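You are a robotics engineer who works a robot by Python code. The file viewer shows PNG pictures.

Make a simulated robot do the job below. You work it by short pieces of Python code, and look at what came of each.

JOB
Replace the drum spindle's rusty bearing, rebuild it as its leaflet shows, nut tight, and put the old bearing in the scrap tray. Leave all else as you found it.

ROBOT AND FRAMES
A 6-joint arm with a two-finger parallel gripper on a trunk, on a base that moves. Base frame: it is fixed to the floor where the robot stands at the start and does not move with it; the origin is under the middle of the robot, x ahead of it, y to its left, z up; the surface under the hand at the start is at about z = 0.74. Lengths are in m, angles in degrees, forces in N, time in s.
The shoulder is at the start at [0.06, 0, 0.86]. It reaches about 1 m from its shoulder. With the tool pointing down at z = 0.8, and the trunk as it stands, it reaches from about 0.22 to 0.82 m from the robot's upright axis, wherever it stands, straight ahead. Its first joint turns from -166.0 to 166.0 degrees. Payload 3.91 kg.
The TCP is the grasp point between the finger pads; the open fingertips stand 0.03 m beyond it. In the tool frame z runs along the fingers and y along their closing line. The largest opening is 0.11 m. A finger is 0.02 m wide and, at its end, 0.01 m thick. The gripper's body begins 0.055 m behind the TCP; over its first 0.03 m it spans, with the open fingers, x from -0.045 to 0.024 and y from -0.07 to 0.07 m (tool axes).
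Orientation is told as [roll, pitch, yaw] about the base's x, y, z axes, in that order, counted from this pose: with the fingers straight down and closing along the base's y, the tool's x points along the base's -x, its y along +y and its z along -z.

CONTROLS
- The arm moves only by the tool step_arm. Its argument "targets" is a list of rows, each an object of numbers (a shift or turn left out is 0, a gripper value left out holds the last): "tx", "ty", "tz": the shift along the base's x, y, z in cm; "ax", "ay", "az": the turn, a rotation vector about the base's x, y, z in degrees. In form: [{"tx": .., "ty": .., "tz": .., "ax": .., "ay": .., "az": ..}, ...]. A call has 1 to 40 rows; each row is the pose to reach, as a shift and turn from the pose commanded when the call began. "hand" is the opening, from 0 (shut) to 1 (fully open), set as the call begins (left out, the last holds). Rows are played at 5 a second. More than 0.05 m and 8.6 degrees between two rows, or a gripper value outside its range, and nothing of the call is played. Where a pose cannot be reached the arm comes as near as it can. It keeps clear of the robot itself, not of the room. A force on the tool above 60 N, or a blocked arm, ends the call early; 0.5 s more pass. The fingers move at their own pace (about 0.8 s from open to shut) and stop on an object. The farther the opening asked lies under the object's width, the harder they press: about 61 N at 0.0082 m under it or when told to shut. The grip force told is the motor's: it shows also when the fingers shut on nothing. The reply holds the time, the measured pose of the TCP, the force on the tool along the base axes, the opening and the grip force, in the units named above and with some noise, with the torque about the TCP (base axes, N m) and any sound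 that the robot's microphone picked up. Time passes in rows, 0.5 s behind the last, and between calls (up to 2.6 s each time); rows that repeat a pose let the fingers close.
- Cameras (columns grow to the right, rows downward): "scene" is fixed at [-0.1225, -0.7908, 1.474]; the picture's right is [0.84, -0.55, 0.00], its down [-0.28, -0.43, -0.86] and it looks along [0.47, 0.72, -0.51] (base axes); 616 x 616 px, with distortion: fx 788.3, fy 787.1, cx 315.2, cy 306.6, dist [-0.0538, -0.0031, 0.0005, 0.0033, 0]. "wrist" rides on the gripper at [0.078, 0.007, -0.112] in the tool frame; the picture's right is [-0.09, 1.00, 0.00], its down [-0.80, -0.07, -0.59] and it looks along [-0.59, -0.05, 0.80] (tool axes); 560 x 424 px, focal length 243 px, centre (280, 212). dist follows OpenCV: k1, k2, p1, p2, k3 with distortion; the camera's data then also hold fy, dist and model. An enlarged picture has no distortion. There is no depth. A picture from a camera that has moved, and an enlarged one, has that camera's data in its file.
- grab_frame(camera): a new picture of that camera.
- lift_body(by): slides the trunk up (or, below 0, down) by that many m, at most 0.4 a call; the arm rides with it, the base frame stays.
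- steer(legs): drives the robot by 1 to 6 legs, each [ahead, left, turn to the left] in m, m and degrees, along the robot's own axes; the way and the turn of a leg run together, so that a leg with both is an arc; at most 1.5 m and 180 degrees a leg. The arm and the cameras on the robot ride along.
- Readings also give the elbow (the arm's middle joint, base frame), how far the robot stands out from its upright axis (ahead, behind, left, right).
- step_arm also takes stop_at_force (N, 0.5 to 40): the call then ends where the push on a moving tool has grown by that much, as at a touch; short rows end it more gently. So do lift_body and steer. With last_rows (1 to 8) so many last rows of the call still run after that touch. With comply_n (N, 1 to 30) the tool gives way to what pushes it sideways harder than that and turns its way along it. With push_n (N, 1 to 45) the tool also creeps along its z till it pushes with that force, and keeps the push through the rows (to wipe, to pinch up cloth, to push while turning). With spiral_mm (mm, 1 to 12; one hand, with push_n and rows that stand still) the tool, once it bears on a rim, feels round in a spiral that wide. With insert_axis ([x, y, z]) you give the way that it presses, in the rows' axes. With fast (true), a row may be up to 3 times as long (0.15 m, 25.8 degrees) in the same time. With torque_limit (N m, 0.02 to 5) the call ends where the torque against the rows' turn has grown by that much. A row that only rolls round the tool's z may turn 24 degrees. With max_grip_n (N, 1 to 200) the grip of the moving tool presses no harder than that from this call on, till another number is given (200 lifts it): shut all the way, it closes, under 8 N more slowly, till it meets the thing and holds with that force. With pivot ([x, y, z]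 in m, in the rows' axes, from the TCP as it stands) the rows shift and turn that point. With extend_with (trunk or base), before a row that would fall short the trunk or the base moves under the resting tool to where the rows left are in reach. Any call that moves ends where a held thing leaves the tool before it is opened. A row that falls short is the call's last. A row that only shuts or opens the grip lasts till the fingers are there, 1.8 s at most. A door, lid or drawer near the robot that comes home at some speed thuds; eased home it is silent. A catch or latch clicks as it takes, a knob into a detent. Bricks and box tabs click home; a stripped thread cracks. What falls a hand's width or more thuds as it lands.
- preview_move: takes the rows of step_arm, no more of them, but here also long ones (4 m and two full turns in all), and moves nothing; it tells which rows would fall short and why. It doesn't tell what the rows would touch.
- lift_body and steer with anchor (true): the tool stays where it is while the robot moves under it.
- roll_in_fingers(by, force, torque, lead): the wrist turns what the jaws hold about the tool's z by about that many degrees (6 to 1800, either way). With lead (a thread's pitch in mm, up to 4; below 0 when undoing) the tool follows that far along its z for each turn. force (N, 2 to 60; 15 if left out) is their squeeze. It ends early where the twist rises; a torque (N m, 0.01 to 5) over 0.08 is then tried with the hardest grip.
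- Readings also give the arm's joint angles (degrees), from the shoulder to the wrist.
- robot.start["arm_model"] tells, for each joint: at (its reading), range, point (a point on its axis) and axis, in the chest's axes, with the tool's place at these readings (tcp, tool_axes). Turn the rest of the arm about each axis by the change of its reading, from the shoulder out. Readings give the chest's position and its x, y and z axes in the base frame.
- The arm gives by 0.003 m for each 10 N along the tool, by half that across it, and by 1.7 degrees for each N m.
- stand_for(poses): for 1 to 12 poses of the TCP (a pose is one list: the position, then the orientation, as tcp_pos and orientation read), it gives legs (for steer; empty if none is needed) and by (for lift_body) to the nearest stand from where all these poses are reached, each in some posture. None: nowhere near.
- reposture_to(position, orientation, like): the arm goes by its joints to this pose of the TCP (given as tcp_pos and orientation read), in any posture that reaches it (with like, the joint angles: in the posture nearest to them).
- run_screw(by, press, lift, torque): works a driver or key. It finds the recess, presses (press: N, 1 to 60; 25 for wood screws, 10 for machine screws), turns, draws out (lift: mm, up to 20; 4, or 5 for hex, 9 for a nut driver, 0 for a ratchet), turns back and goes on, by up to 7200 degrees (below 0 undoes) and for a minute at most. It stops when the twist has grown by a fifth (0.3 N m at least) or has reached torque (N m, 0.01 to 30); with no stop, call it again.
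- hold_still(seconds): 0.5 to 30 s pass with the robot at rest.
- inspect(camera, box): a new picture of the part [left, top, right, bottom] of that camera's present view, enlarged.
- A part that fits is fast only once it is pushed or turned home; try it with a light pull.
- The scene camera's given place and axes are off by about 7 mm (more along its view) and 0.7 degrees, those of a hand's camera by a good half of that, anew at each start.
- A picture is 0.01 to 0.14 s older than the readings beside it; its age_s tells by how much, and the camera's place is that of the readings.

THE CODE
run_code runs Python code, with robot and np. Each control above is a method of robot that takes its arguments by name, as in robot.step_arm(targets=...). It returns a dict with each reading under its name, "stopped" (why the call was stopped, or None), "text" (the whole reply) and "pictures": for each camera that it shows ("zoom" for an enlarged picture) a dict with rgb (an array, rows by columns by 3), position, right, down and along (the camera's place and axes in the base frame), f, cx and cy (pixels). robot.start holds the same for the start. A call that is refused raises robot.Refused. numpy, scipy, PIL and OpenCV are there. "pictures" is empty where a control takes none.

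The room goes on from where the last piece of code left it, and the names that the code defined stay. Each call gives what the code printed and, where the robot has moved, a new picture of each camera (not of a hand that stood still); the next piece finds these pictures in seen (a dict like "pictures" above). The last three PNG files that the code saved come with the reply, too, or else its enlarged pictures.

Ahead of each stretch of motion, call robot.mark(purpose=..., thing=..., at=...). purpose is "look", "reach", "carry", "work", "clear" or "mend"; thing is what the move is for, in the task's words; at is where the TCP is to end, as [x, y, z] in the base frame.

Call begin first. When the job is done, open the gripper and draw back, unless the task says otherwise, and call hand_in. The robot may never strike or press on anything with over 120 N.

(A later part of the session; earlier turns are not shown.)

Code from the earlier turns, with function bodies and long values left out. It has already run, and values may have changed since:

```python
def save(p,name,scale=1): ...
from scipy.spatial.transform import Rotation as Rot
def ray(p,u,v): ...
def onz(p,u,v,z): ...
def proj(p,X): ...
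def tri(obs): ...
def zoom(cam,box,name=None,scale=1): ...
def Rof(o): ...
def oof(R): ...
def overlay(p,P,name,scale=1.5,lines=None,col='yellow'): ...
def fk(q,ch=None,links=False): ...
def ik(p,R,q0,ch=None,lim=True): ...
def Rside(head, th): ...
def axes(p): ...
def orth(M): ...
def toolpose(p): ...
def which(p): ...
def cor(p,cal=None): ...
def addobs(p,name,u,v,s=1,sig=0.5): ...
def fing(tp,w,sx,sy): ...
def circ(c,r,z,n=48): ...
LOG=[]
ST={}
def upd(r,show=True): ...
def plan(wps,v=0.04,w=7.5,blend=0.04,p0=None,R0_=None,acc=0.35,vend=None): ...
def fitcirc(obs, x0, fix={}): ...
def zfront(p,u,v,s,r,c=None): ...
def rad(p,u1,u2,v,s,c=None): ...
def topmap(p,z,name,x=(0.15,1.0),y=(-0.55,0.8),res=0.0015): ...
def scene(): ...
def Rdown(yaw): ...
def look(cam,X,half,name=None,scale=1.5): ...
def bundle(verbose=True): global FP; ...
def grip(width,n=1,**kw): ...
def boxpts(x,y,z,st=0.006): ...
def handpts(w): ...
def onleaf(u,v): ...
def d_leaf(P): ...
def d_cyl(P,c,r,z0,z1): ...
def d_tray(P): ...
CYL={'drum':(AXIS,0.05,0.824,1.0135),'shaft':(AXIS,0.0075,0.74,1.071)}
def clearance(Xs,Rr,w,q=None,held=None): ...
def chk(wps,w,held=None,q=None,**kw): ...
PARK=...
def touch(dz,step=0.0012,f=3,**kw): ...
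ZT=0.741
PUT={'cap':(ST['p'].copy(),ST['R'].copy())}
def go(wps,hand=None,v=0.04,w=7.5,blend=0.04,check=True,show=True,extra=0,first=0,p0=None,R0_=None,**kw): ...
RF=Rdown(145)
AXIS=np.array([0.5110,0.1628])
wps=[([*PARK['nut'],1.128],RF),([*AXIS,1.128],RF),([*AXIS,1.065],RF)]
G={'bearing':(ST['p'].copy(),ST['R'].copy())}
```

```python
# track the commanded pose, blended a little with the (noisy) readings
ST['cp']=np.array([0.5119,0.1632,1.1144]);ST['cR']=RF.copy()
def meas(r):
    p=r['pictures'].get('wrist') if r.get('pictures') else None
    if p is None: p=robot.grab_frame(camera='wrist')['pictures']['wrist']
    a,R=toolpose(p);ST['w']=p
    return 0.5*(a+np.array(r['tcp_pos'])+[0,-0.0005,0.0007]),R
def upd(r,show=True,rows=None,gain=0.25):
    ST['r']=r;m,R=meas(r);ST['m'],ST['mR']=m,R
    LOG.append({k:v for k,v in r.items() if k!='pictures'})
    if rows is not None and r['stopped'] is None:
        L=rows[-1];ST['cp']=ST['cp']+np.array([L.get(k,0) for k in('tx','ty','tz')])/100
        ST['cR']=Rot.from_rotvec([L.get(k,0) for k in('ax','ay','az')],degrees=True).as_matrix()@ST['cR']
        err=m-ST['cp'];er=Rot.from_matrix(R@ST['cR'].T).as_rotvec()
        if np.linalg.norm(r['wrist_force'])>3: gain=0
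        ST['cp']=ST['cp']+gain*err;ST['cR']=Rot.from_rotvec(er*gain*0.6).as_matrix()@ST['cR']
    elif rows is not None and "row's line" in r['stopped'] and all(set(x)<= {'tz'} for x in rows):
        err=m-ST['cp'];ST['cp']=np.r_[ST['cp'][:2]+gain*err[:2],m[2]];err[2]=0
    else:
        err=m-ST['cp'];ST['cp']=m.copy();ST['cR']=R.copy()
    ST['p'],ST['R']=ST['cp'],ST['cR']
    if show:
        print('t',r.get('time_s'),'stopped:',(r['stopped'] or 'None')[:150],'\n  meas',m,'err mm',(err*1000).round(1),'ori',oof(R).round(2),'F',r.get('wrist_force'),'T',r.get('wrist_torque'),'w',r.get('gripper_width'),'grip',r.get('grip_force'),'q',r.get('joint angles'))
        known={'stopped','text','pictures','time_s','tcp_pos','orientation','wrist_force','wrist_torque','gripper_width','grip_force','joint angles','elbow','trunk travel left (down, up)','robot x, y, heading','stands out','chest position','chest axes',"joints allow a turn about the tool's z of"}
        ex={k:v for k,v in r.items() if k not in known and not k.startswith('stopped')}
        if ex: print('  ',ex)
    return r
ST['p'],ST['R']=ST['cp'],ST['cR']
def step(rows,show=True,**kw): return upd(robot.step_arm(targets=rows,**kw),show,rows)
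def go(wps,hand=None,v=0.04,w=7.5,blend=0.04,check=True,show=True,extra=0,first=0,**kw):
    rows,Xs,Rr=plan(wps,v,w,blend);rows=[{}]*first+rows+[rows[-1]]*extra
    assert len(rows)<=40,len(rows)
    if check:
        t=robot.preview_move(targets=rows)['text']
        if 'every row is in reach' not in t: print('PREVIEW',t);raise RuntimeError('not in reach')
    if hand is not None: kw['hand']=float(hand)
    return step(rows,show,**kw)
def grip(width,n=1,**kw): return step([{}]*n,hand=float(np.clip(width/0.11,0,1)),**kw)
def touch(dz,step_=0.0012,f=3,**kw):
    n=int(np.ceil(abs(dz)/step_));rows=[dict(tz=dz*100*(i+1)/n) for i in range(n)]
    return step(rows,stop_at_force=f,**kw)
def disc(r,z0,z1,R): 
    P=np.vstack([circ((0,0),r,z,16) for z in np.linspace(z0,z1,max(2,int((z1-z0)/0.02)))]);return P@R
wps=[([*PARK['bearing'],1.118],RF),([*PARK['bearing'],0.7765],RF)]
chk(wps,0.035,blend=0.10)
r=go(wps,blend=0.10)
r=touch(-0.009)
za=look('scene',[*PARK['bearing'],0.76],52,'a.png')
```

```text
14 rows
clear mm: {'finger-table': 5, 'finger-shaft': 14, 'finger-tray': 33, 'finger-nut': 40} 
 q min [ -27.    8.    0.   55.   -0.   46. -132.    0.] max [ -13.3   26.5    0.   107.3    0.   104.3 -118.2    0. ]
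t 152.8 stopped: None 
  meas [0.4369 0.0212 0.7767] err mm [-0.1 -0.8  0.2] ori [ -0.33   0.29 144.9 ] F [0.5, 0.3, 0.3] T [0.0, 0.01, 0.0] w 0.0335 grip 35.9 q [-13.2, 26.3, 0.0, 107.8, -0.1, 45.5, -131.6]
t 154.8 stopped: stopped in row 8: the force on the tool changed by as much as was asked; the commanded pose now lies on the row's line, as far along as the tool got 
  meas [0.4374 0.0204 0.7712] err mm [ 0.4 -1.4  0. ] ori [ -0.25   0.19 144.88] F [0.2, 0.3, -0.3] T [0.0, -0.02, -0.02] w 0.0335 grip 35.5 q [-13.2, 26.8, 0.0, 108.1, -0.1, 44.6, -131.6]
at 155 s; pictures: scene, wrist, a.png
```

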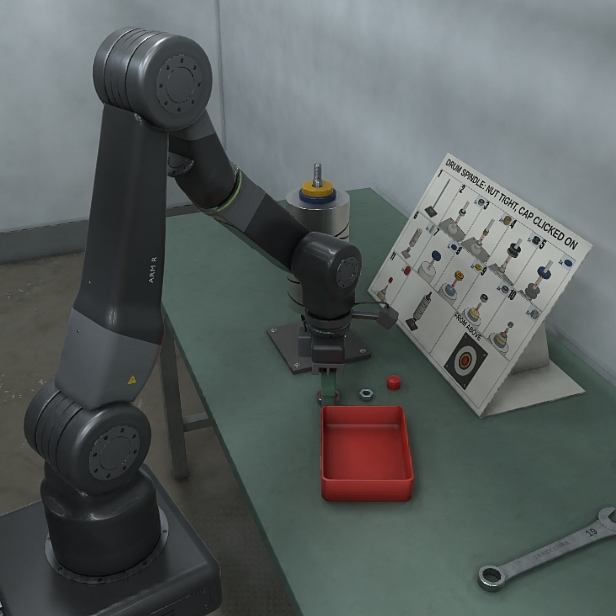

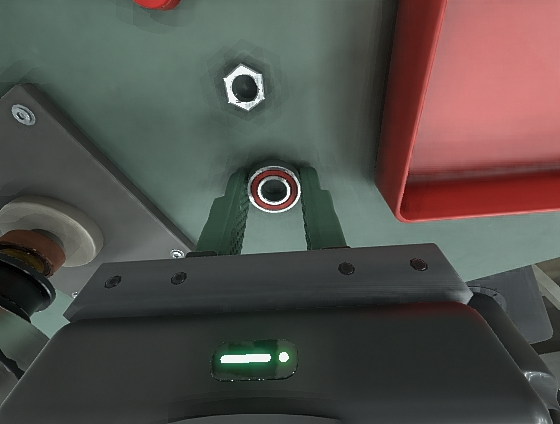

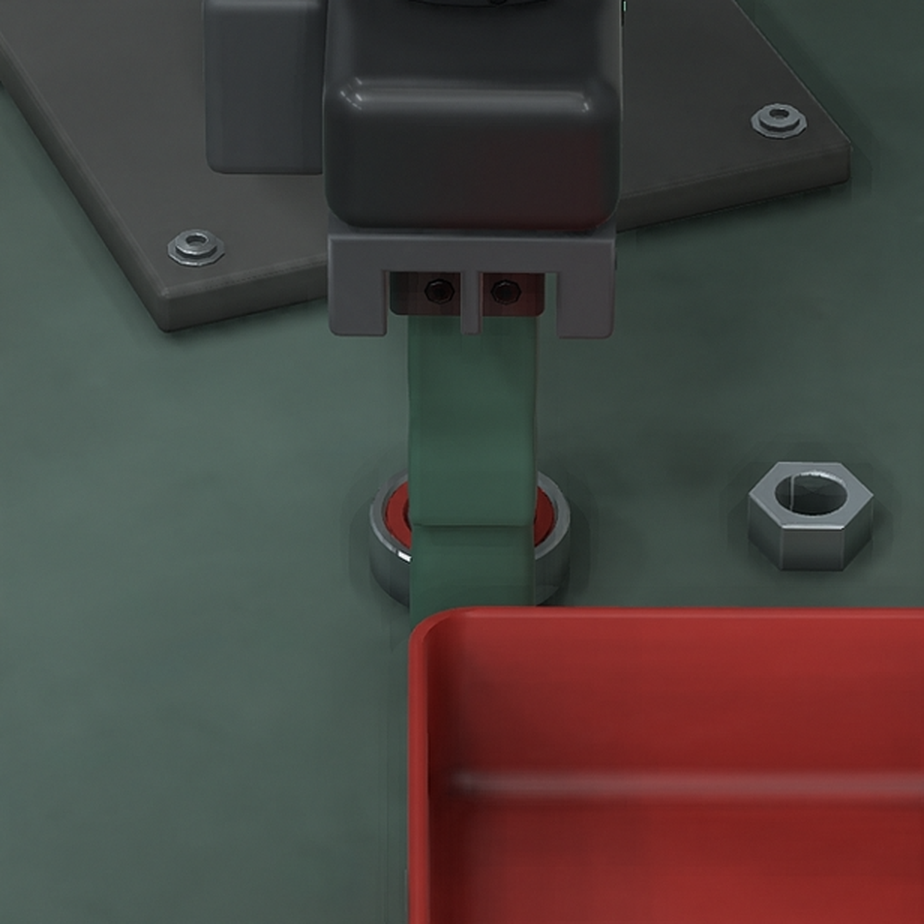

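```python
ZT=0.740
AXIS=np.array([0.5113,0.1628])
def release(name,thing,width,rad,h):
    PUT[name]=(0.5*(ST['m']+ST['p']),ST['R'].copy())
    robot.mark(purpose='clear',thing=thing,at=[*ST['p']])
    grip(width)
release('bearing','upper bearing',0.05,0.0175,0.011);CYL['bearing']=(PUT['bearing'][0][:2],0.0175,ZT,ZT+0.011)
wps=[([*ST['p'][:2],1.128],RF),([*AXIS,1.128],RF),([*AXIS,1.055],RF)]
chk(wps,0.062,blend=[0.09,0.03])
robot.mark(purpose='reach',thing='yellow disc',at=[*AXIS,1.055])
r=go(wps,blend=[0.09,0.03],hand=0.062/0.11)
za=look('scene',[*AXIS,1.04],52,'a.png');zb=look('wrist',[*AXIS,1.03],75,'b.png',2)
```

```text
t 155.6 stopped: None 
  meas [0.4372 0.0209 0.771 ] err mm [ 0.1 -0.6 -0.2] ori [ -0.16   0.24 144.87] F [0.2, 0.5, 0.3] T [0.01, -0.01, 0.0] w 0.0504 grip 0.0 q [-13.2, 26.9, 0.0, 108.0, -0.1, 44.6, -131.6]
   {'mean force': [-0.05, 0.12, 0.38]}
16 rows
clear mm: {'finger-drum': 11, 'finger-bearing': 14, 'finger-table': 14, 'finger-tray': 19, 'finger-shaft': 24, 'body-shaft': 39, 'finger-nut': 44} 
 q min [ -28.    8.    0.   53.   -0.   47. -132.    0.] max [ -13.2   25.6    0.   106.9    0.   105.8 -117.4    0. ]
t 159.2 stopped: None 
  meas [0.511  0.1628 1.0544] err mm [-0.3  0.  -0.6] ori [ -0.13   0.14 144.93] F [-0.3, -0.7, 0.1] T [0.01, 0.02, -0.03] w 0.0626 grip 0.1 q [-27.8, 21.4, 0.0, 63.6, -0.1, 94.7, -117.1]
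at 159 s; pictures: scene, wrist, a.png, b.png
```

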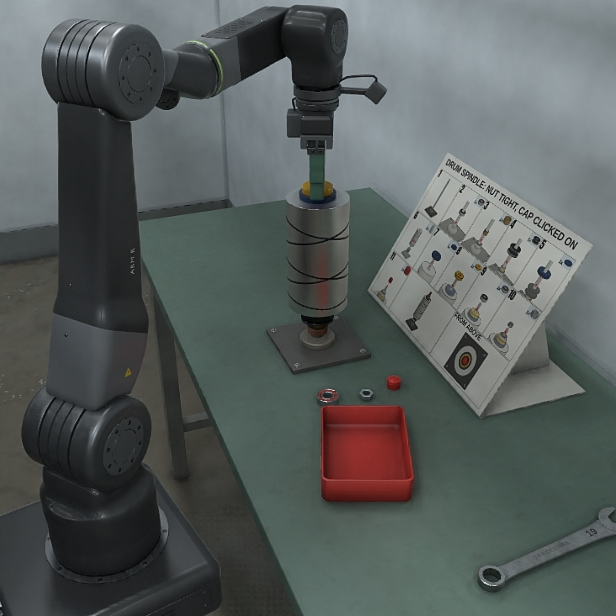

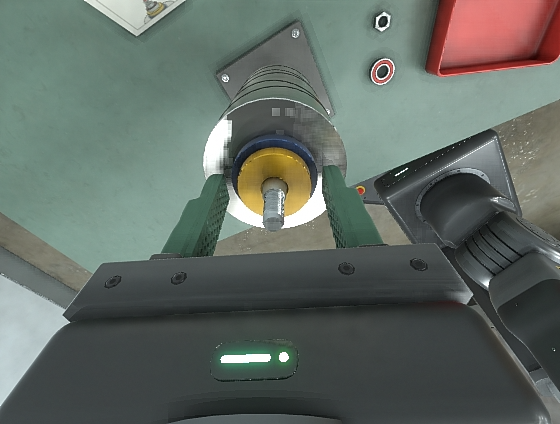

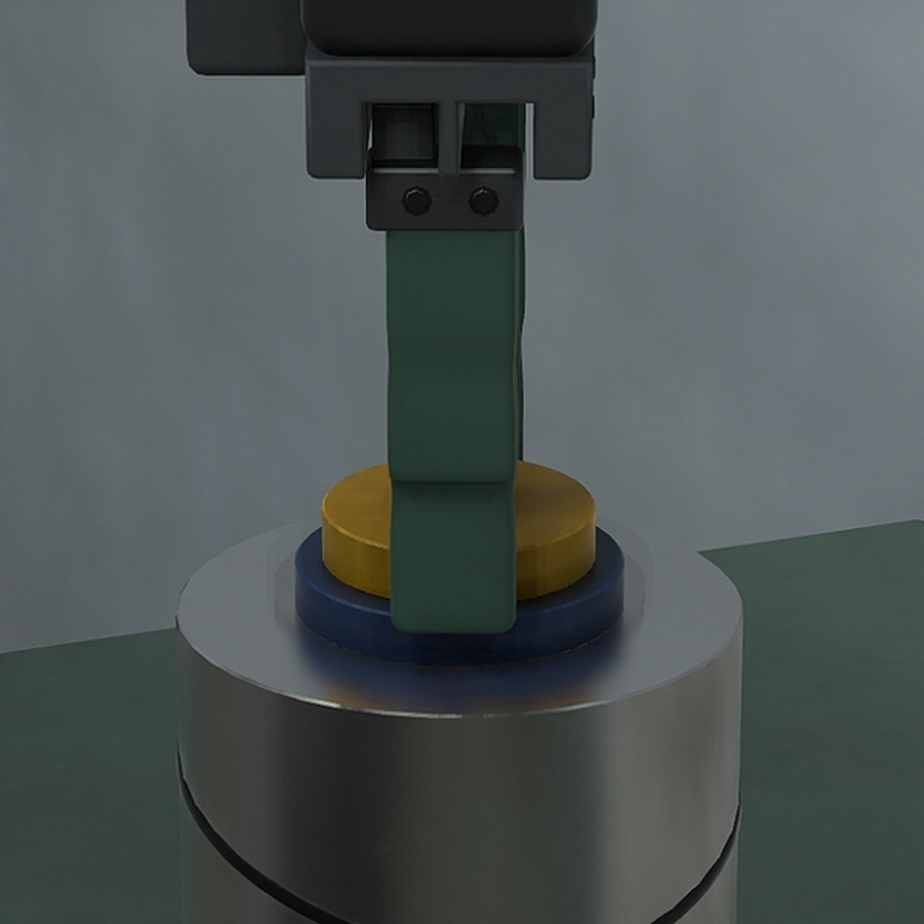

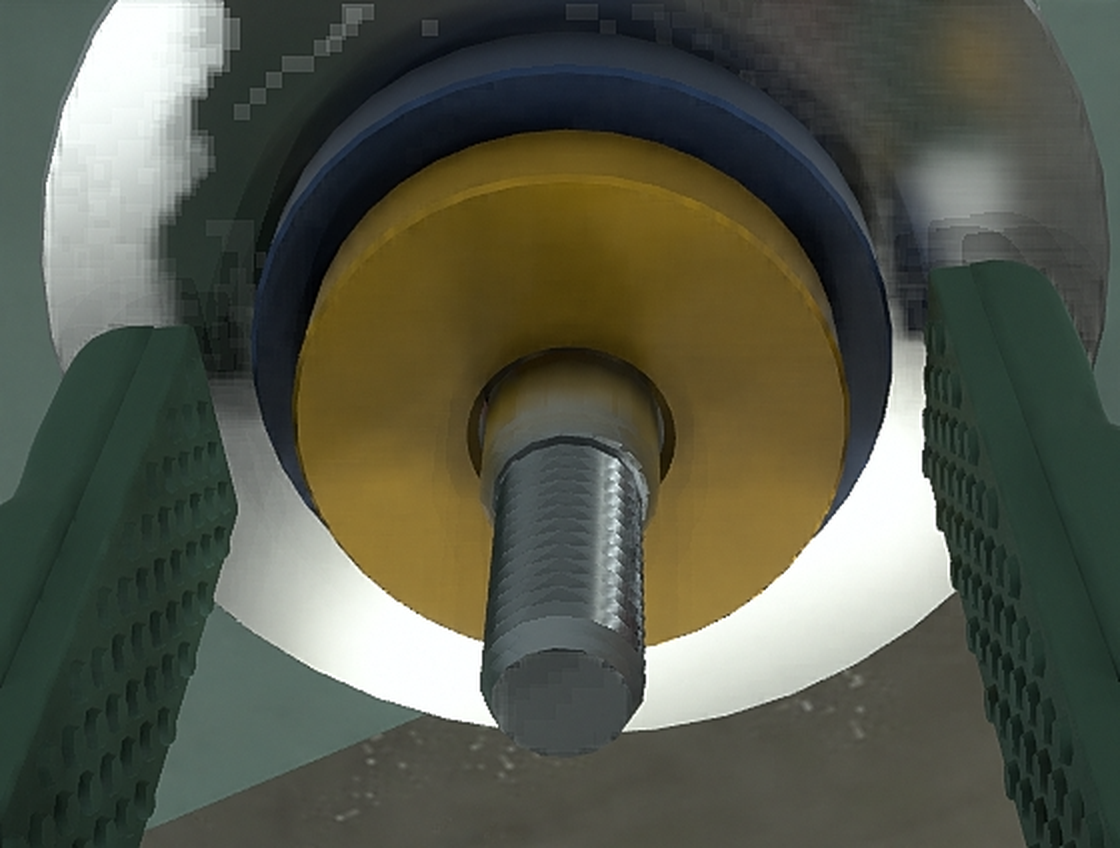

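```python
r=grip(0.048-0.007)
G['yellow']=(ST['m'].copy(),ST['R'].copy())
assert 0.044<r['gripper_width']<0.049
robot.mark(purpose='carry',thing='yellow disc',at=[*PARK['yellow'],0.772])
wps=[([*ST['p'][:2],1.135],RF),([*PARK['yellow'],1.135],RF),([*PARK['yellow'],0.776],RF)]
chk(wps,0.048,blend=[0.025,0.09],v=[0.025,0.04,0.04])
r=go(wps,blend=[0.025,0.09],v=[0.025,0.04,0.04])
r=touch(-0.009)
za=look('scene',[*PARK['yellow'],0.76],52,'a.png')
```

```text
t 160.3 stopped: None 
  meas [0.5109 0.1626 1.0541] err mm [-0.3 -0.2 -0.8] ori [ -0.05   0.15 144.91] F [0.6, 0.2, -0.5] T [-0.01, -0.04, -0.02] w 0.0464 grip 36.4 q [-27.8, 21.4, 0.0, 63.7, -0.2, 94.7, -117.1]
   {'mean force': [0.06, 0.14, -0.27]}
18 rows
clear mm: {'finger-table': 6, 'finger-shaft': 16, 'finger-drum': 23} 
 q min [ -28.    0.    0.   52.   -0.   43. -123.    0.] max [ -21.8   22.     0.   116.9    0.   107.2 -117.4    0. ]
t 164.3 stopped: None 
  meas [0.3709 0.0545 0.777 ] err mm [-1.1 -0.5  1. ] ori [ -0.12   0.09 144.92] F [0.1, -0.5, -0.3] T [0.03, 0.03, 0.01] w 0.0464 grip 35.7 q [-22.1, 20.2, 0.0, 117.4, -0.2, 42.2, -122.7]
t 166.2 stopped: stopped in row 7: the force on the tool changed by as much as was asked; the commanded pose now lies on the row's line, as far along as the tool got 
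  meas [0.3716 0.0542 0.7718] err mm [-0.1 -0.7  0. ] ori [ -0.11   0.11 144.9 ] F [-0.2, -0.8, 1.4] T [-0.01, 0.03, 0.01] w 0.0464 grip 36.3 q [-22.0, 21.0, 0.0, 117.5, -0.2, 41.2, -122.7]
at 166 s; pictures: scene, wrist, a.png
```

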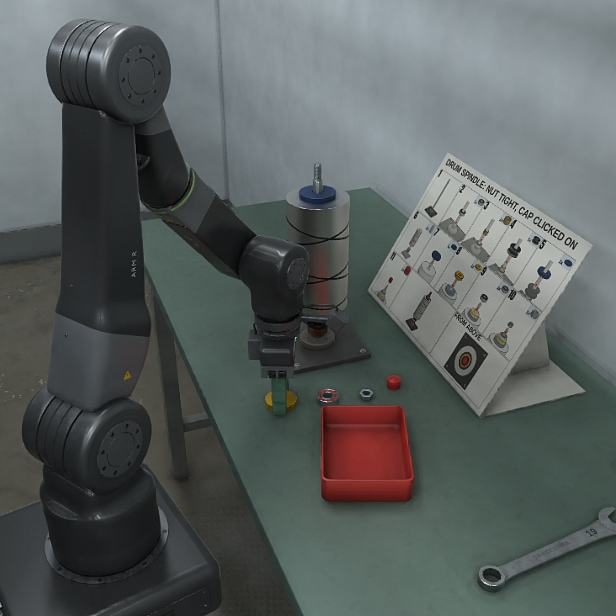

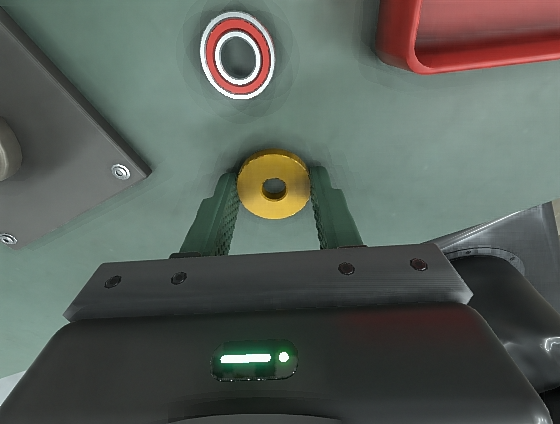

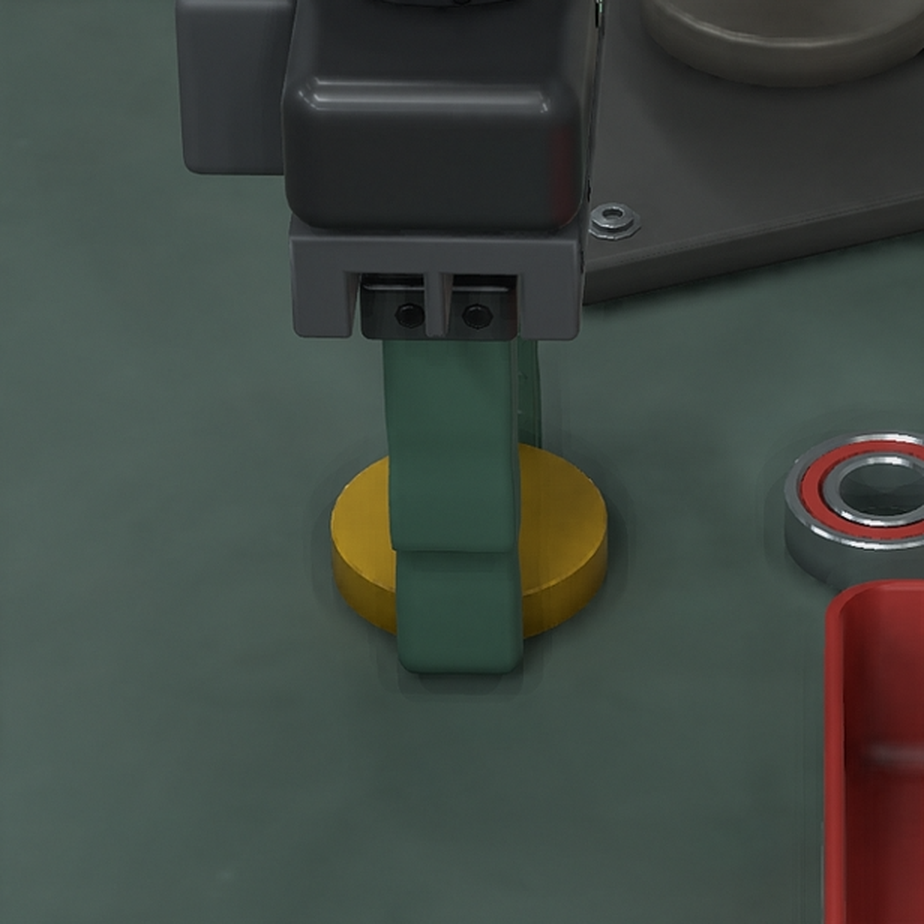

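```python
release('yellow','yellow disc',0.062,0.024,0.01);CYL['yellow']=(PUT['yellow'][0][:2],0.024,ZT,ZT+0.01)
wps=[([*ST['p'][:2],1.128],RF),([*AXIS,1.128],RF),([*AXIS,1.0458],RF)]
chk(wps,0.072,blend=[0.09,0.03])
robot.mark(purpose='reach',thing='upper blue disc',at=[*AXIS,1.0458])
r=go(wps,blend=[0.09,0.03],hand=0.072/0.11)
za=look('scene',[*AXIS,1.04],52,'a.png');zb=look('wrist',[*AXIS,1.025],80,'b.png',2)
```

```text
t 166.8 stopped: None 
  meas [0.372  0.0546 0.7715] err mm [ 0.3 -0.2 -0.3] ori [ -0.09   0.1  144.91] F [0.2, -0.3, -0.2] T [0.01, 0.03, 0.02] w 0.0624 grip 0.0 q [-22.0, 21.1, 0.0, 117.5, -0.2, 41.2, -122.7]
   {'mean force': [-0.28, -0.21, 0.18]}
17 rows
clear mm: {'finger-drum': 2, 'finger-yellow': 12, 'finger-table': 14, 'finger-shaft': 27, 'body-shaft': 30} 
 q min [ -28.   -0.    0.   54.   -0.   44. -123.    0.] max [ -21.8   21.8    0.   116.5    0.   105.5 -117.4    0. ]
t 170.6 stopped: None 
  meas [0.5115 0.1633 1.0459] err mm [0.2 0.5 0.1] ori [ -0.03   0.18 144.93] F [0.7, 0.6, 0.1] T [-0.05, 0.02, 0.01] w 0.0726 grip 0.0 q [-27.8, 21.6, 0.0, 64.8, -0.2, 93.4, -117.1]
at 171 s; pictures: scene, wrist, a.png, b.png
```

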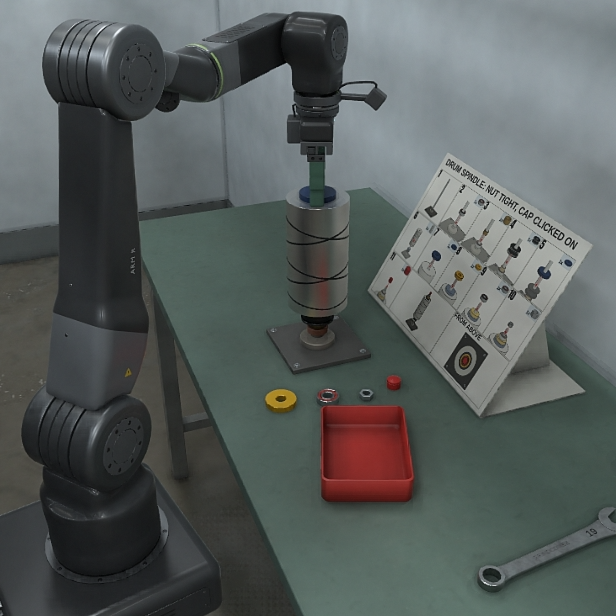

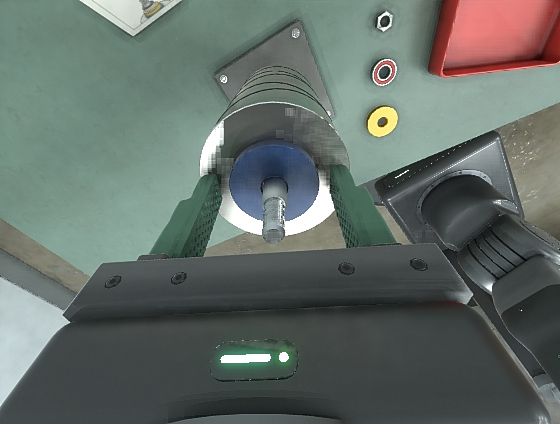

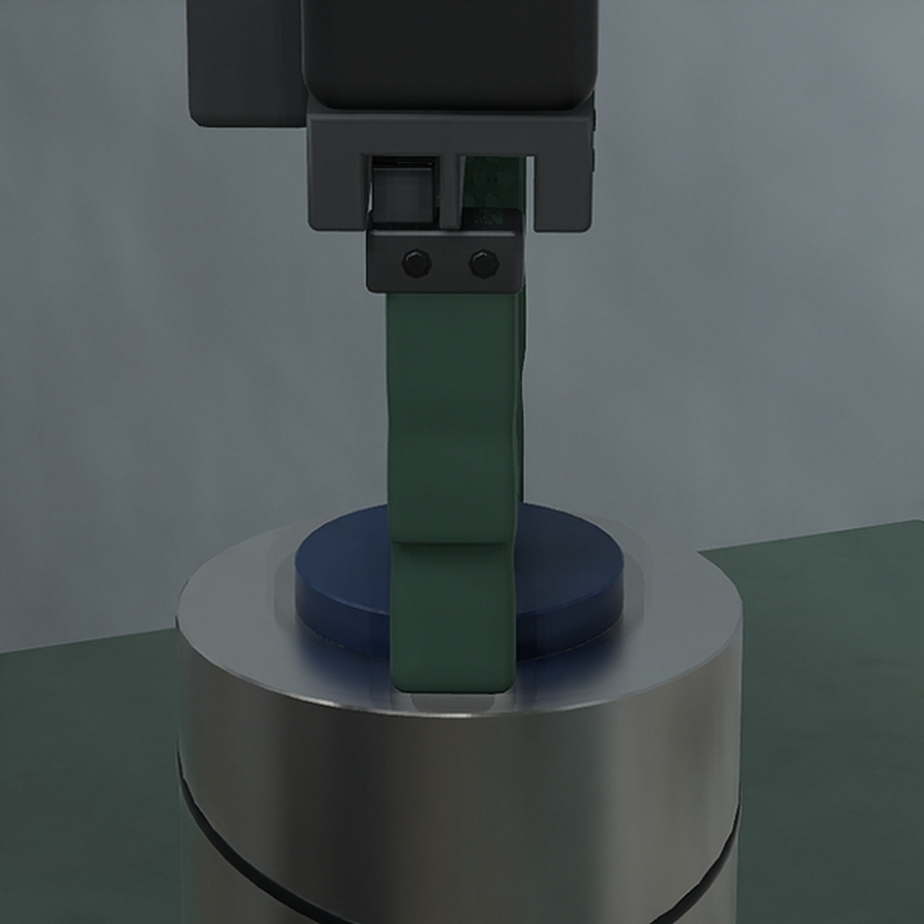

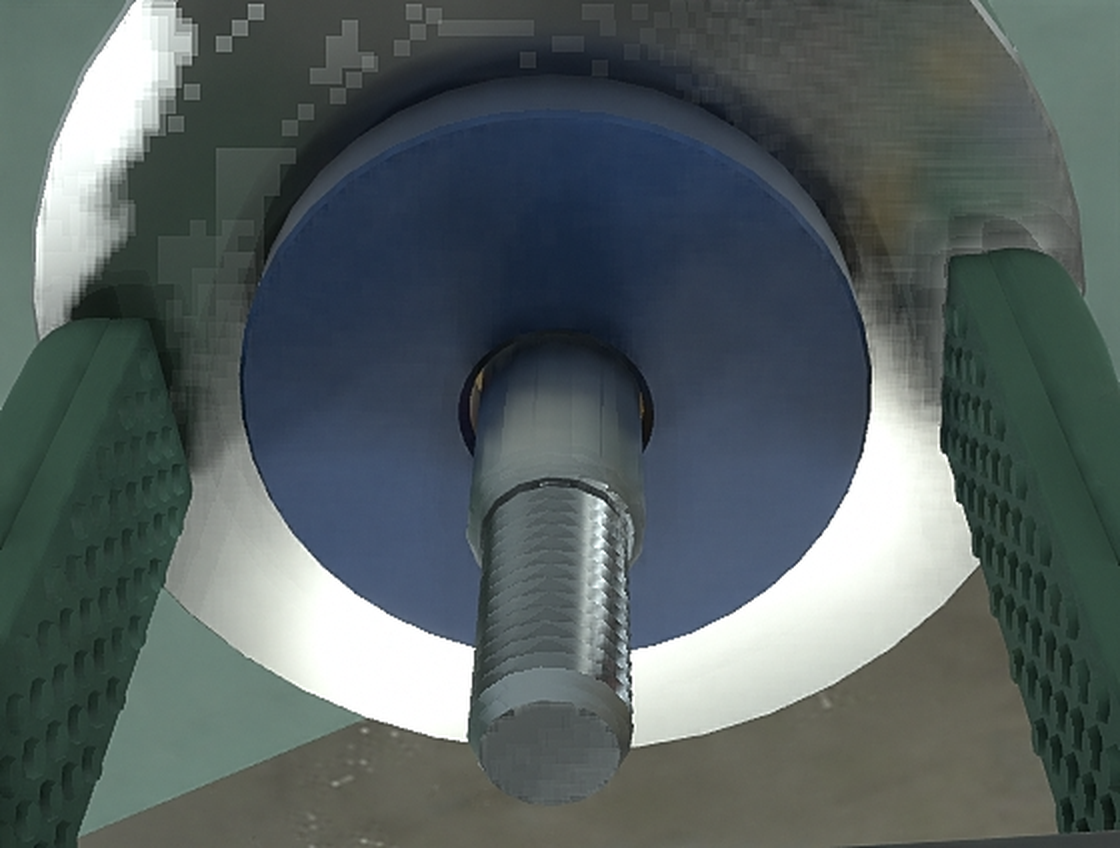

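```python
r=grip(0.058-0.007)
G['blue']=(ST['m'].copy(),ST['R'].copy())
assert 0.054<r['gripper_width']<0.059
PARK['blue']=np.array([0.345,0.13])
robot.mark(purpose='carry',thing='upper blue disc',at=[*PARK['blue'],0.772])
wps=[([*ST['p'][:2],1.135],RF),([*PARK['blue'],1.135],RF),([*PARK['blue'],0.776],RF)]
chk(wps,0.058,blend=[0.025,0.08],v=[0.025,0.04,0.04],held=disc(0.029,-0.032,-0.023,RF))
r=go(wps,blend=[0.025,0.08],v=[0.025,0.04,0.04])
r=touch(-0.009)
za=look('scene',[*PARK['blue'],0.76],52,'a.png')
```

```text
t 171.4 stopped: None 
  meas [0.5113 0.1631 1.0462] err mm [-0.1  0.2  0.4] ori [  0.01   0.26 144.92] F [-0.3, 0.7, 1.4] T [-0.02, 0.01, -0.04] w 0.0566 grip 36.8 q [-27.8, 21.5, 0.0, 64.8, -0.3, 93.4, -117.1]
   {'mean force': [0.05, -0.05, 0.55]}
18 rows
clear mm: {'held-table': 4, 'finger-table': 6, 'held-drum': 13, 'finger-drum': 15, 'held-shaft': 21, 'finger-shaft': 21, 'held-yellow': 27, 'finger-yellow': 32, 'body-shaft': 42} 
 q min [ -36.   -1.    0.   52.   -0.   42. -117.    0.] max [ -27.6   21.9    0.   117.5    0.   106.8 -108.5    0. ]
t 173.2 stopped: stopped in row 7: the held thing left the tool; the commanded pose is now the measured one 
  meas [0.4554 0.1536 1.1345] err mm [-55.9  -9.4  88.6] ori [ -0.     0.09 144.81] F [-0.1, -0.4, -0.6] T [-0.01, -0.04, 0.02] w 0.0504 grip 0.0 q [-30.2, 14.2, 0.0, 60.0, -0.2, 105.7, -114.7]
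t 175.2 stopped: None 
  meas [0.4547 0.1538 1.1264] err mm [-0.7  0.2  0.9] ori [ -0.02   0.23 144.81] F [0.5, 0.1, 0.0] T [-0.01, 0.02, 0.03] w 0.0504 grip 0.0 q [-30.3, 14.1, 0.0, 61.5, -0.2, 104.2, -114.7]
at 175 s; pictures: scene, wrist, a.png
```

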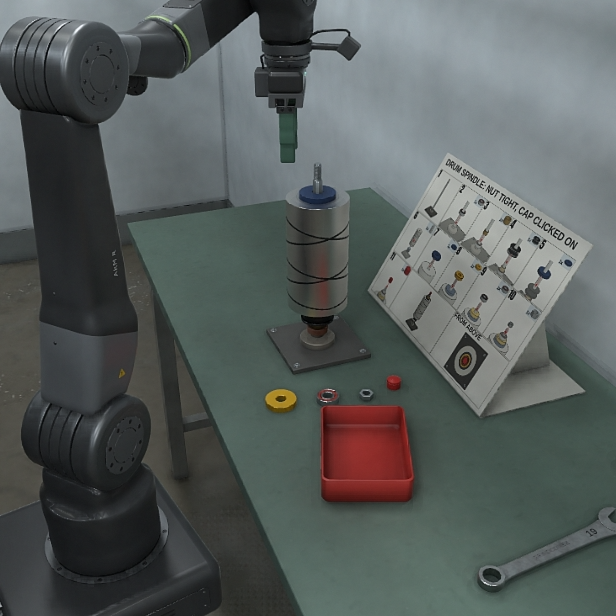

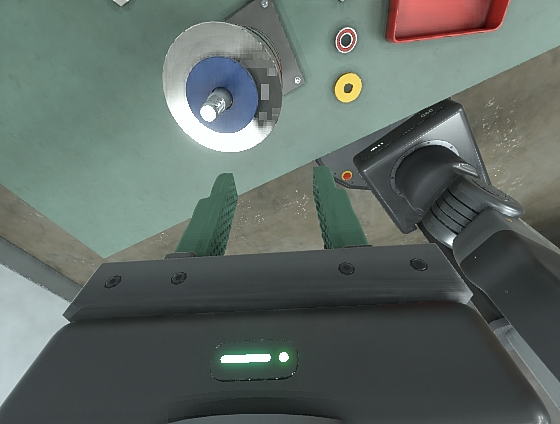

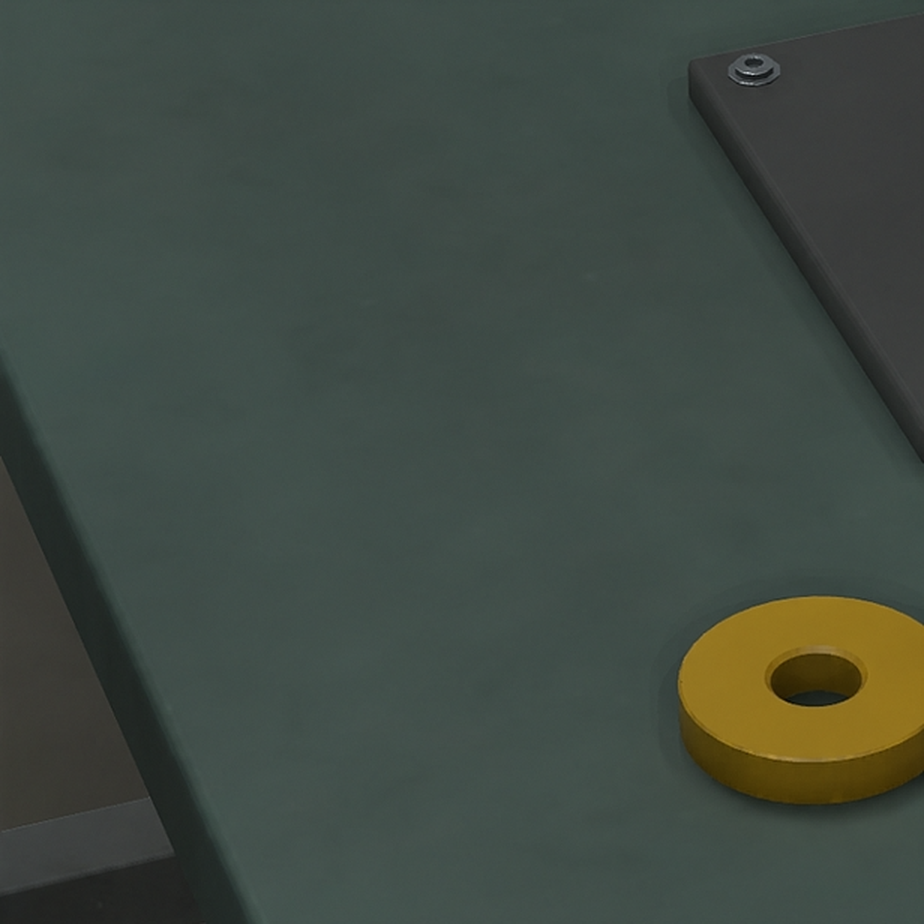

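```python
print(LOG[-2]['text'])
za=look('scene',[*AXIS,1.04],52,'a.png');zb=look('wrist',[*AXIS,1.025],50,'b.png',2)
```

```text
time_s: 173.2
tcp_pos: [0.4549, 0.1543, 1.1337]
orientation: [0.1, 0.2, 144.7]
wrist_force: [-0.1, -0.4, -0.6]
wrist_torque: [-0.01, -0.04, 0.02]
gripper_width: 0.0504
grip_force: 0.0
joint angles: [-30.2, 14.2, 0.0, 60.0, -0.2, 105.7, -114.7]
elbow: [0.1091, 0.0293, 1.2902]
joints allow a turn about the tool's z of: [280.0, -50.0]
trunk travel left (down, up): [-0.275, 0.265]
robot x, y, heading: [0.0019, 0.0007, -0.1]
stands out: [0.54, 0.28, 0.28, 0.28]
chest position: [0.0009, -0.0002, 0.86]
chest axes: [[1.0, 0.0, -0.0013], [0.0, 1.0, -0.0008], [0.0013, 0.0008, 1.0]]
stopped in row 7: the held thing left the tool; the commanded pose is now the measured one
at 175 s; pictures: a.png, b.png
```

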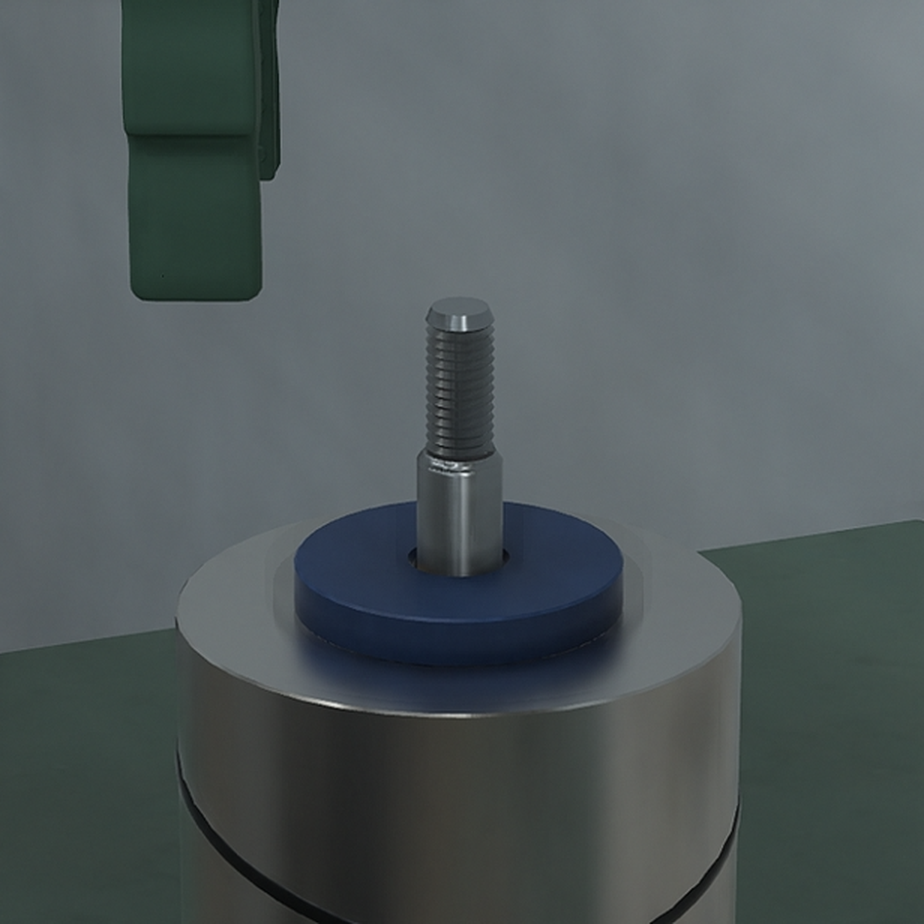

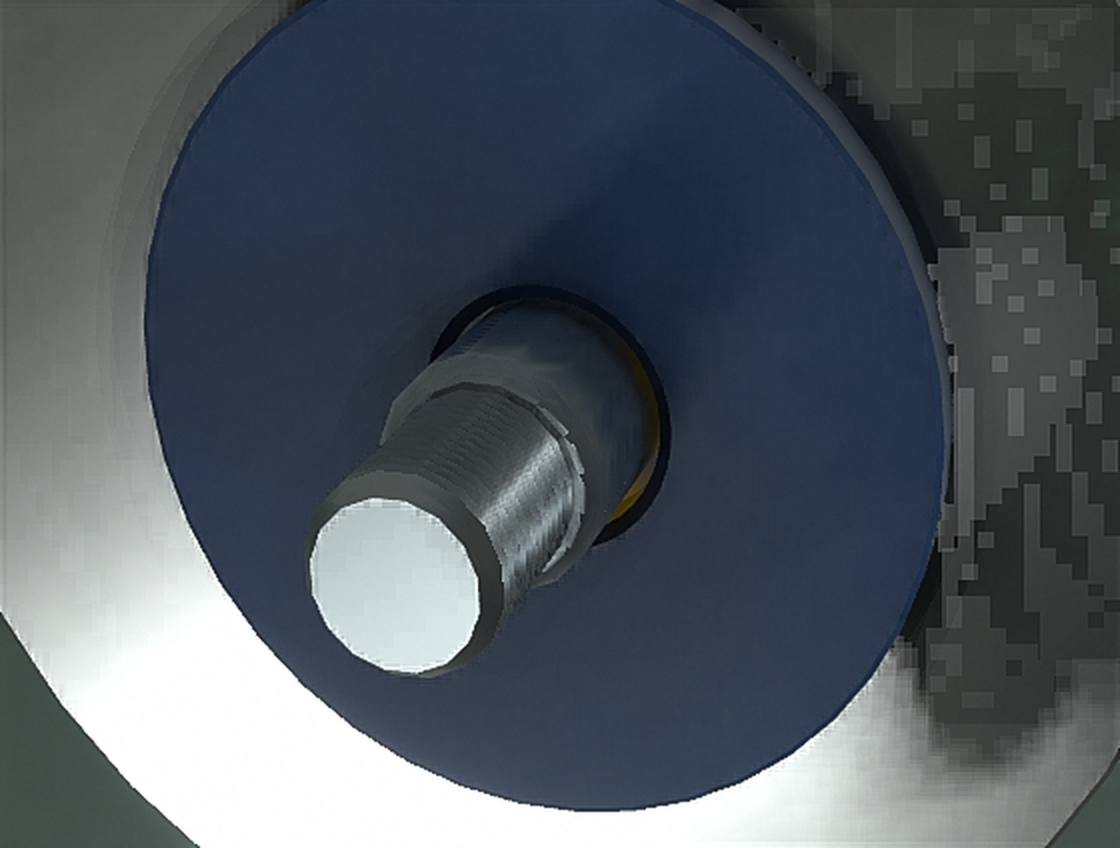

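```python
AXIS=np.array([0.5113,0.1626])
robot.mark(purpose='mend',thing='upper blue disc',at=[*AXIS,1.0441])
r=go([([*AXIS,1.122],RF),([*AXIS,1.0441],RF)],blend=0.035,hand=0.072/0.11,v=0.03)
r=grip(0.0)
G['blue']=(ST['m'].copy(),ST['R'].copy())
zb=look('wrist',[*AXIS,1.025],80,'b.png',2)
r=step([dict(tz=z) for z in (0.15,0.35,0.6,0.9,1.3,1.7,2.1,2.5,2.9,3.3,3.7)],stop_at_force=10)
za=look('scene',[*AXIS,1.04],52,'a.png');zb=look('wrist',[*AXIS,1.05],80,'c.png',2)
```

```text
t 176.8 stopped: None 
  meas [0.5112 0.162  1.0444] err mm [-0.1 -0.6  0.3] ori [  0.1    0.22 144.84] F [-0.8, -0.8, 2.2] T [0.04, 0.01, -0.01] w 0.0724 grip 0.0 q [-27.7, 21.5, 0.0, 65.2, -0.2, 93.1, -117.2]
t 177.9 stopped: None 
  meas [0.5108 0.1628 1.0451] err mm [-0.4  0.4  0.9] ori [  0.03  -0.   144.93] F [0.0, 1.5, 1.6] T [0.0, 0.01, 0.0] w 0.0559 grip 60.7 q [-27.7, 21.6, 0.0, 65.1, -0.1, 93.3, -117.2]
   {'mean force': [-0.17, 0.83, 2.0]}
t 180.6 stopped: None 
  meas [0.5104 0.1626 1.0798] err mm [-0.8  0.  -1.6] ori [  0.1    0.04 144.9 ] F [-0.9, -0.4, -0.4] T [-0.06, 0.02, -0.01] w 0.0559 grip 60.8 q [-27.7, 21.4, 0.0, 59.6, -0.2, 98.9, -117.2]
at 181 s; pictures: scene, wrist, b.png, a.png, c.png
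```

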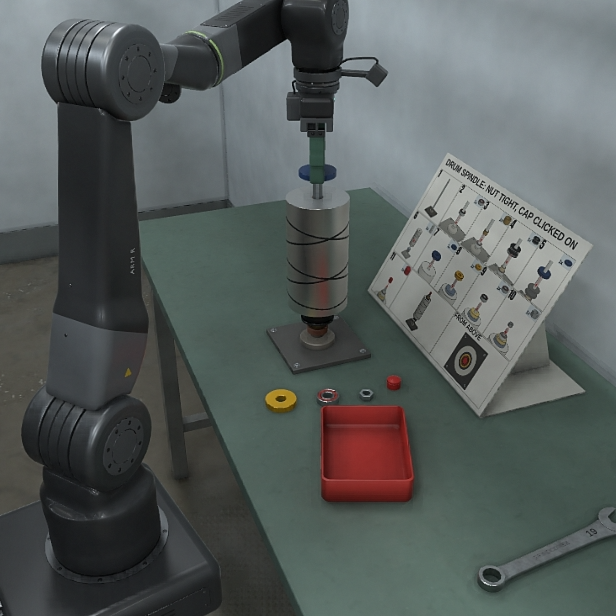

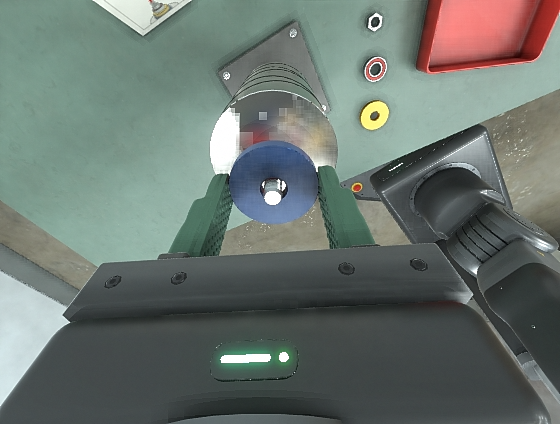

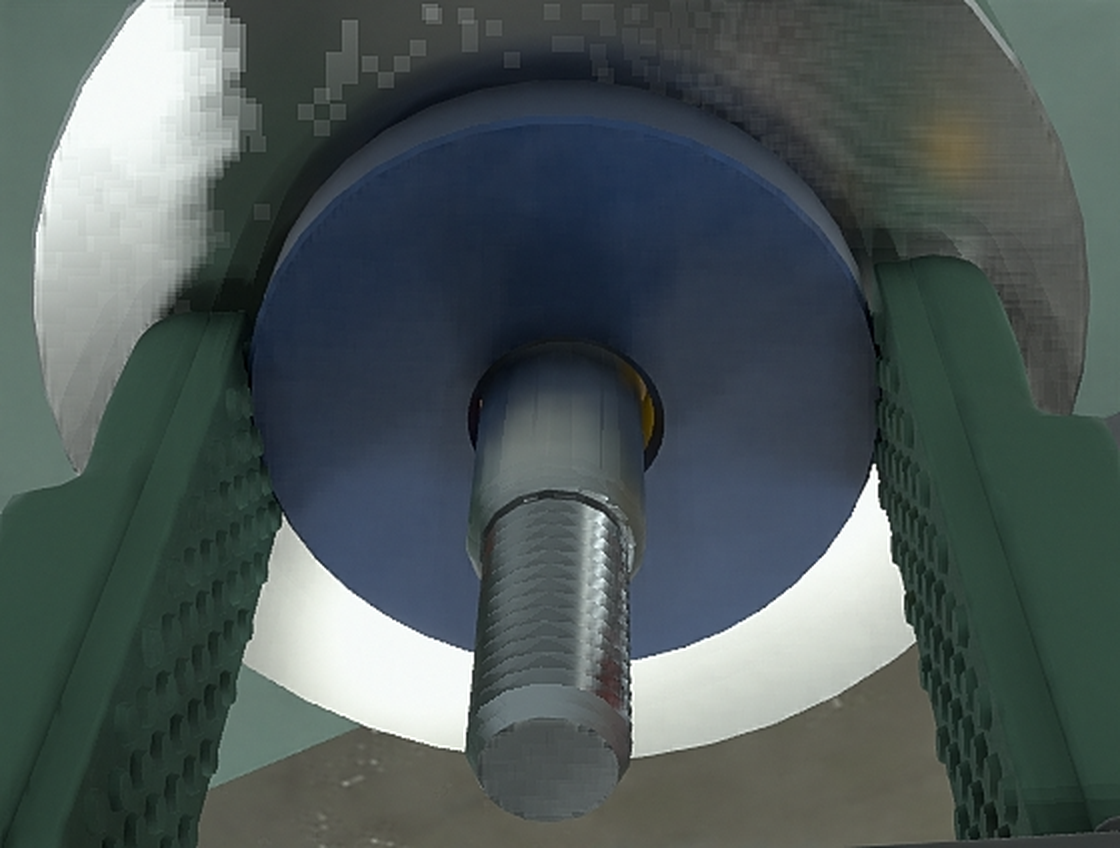

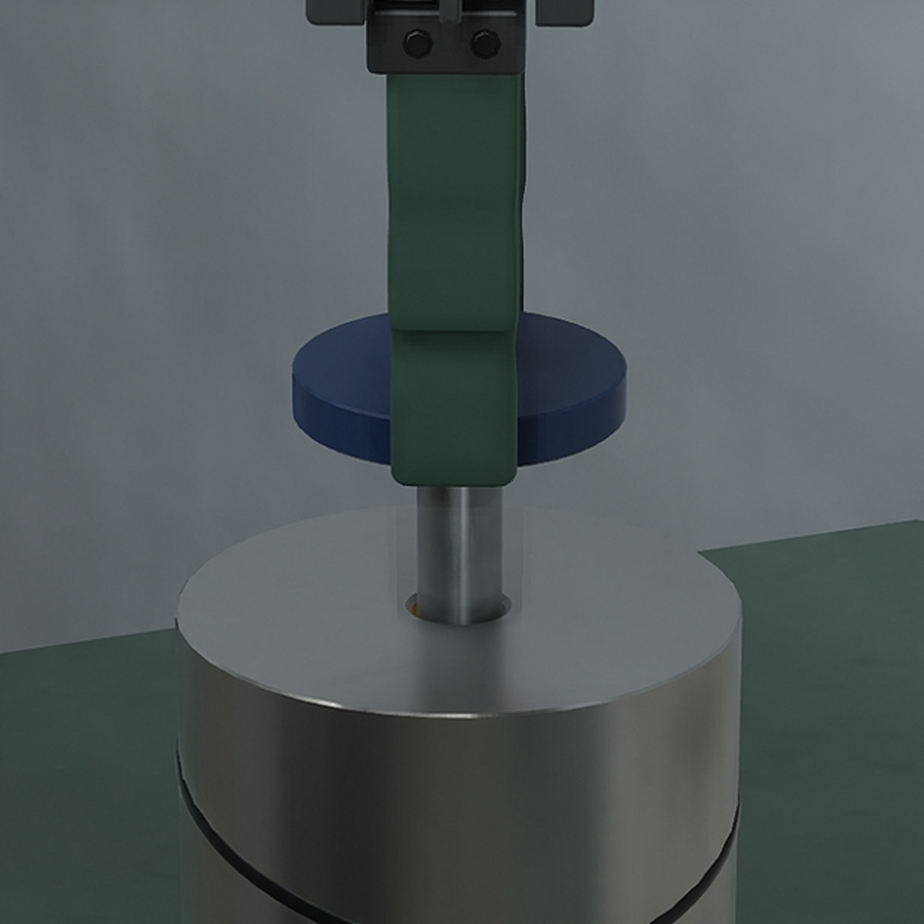

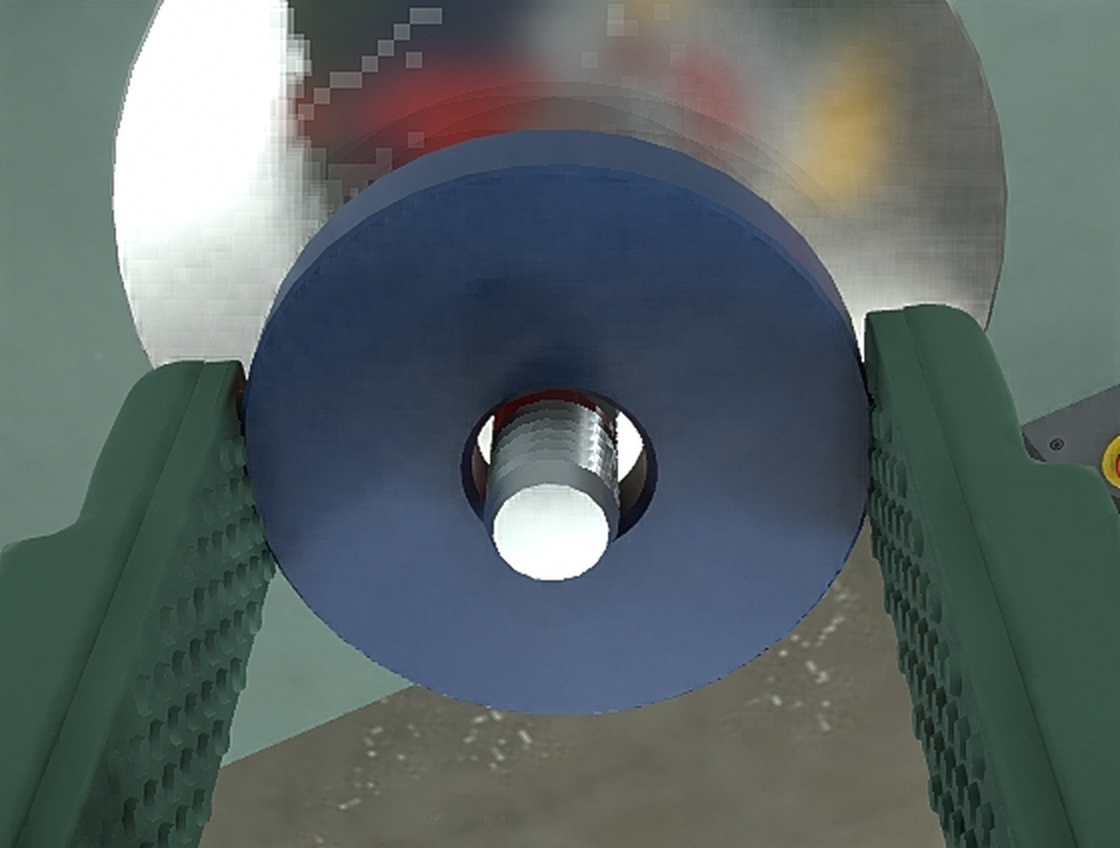

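```python
robot.mark(purpose='carry',thing='upper blue disc',at=[*PARK['blue'],0.771])
r=go([([*ST['p'][:2],1.118],RF)],v=0.012)
assert r['stopped'] is None
wps=[([*PARK['blue'],1.122],RF),([*PARK['blue'],0.775],RF)]
chk(wps,0.058,blend=0.07,held=disc(0.029,-0.031,-0.022,RF))
r=go(wps,blend=0.07)
assert r['stopped'] is None
r=touch(-0.009)
za=look('scene',[*PARK['blue'],0.76],52,'a.png')
```

```text
t 182.1 stopped: None 
  meas [0.5114 0.1618 1.1177] err mm [ 0.4 -0.8 -0.3] ori [  0.14   0.11 144.92] F [-0.2, -0.8, -0.2] T [-0.02, -0.02, 0.0] w 0.0559 grip 60.7 q [-27.6, 21.8, 0.0, 53.2, -0.2, 105.0, -117.3]
15 rows
clear mm: {'held-table': 4, 'finger-table': 5, 'held-shaft': 17, 'finger-shaft': 20, 'held-yellow': 27, 'finger-yellow': 32} 
 q min [ -36.   -1.    0.   55.   -0.   42. -117.    0.] max [ -28.    20.3    0.   117.5    0.   104.7 -108.5    0. ]
t 185.6 stopped: None 
  meas [0.3448 0.1282 0.7755] err mm [-0.2 -1.8  0.5] ori [  0.05   0.08 144.9 ] F [-0.4, 0.9, 0.0] T [-0.01, -0.03, -0.02] w 0.0559 grip 61.0 q [-36.6, 20.2, 0.0, 117.9, -0.2, 41.9, -108.1]
t 187.3 stopped: stopped in row 6: the force on the tool changed by as much as was asked; the commanded pose now lies on the row's line, as far along as the tool got 
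  meas [0.3447 0.1283 0.77  ] err mm [-0.3 -1.3  0. ] ori [  0.03   0.   144.93] F [-0.6, -0.5, 0.8] T [-0.02, -0.02, 0.03] w 0.0559 grip 60.3 q [-36.6, 20.8, 0.0, 118.2, -0.2, 41.0, -108.2]
at 187 s; pictures: scene, wrist, a.png
```

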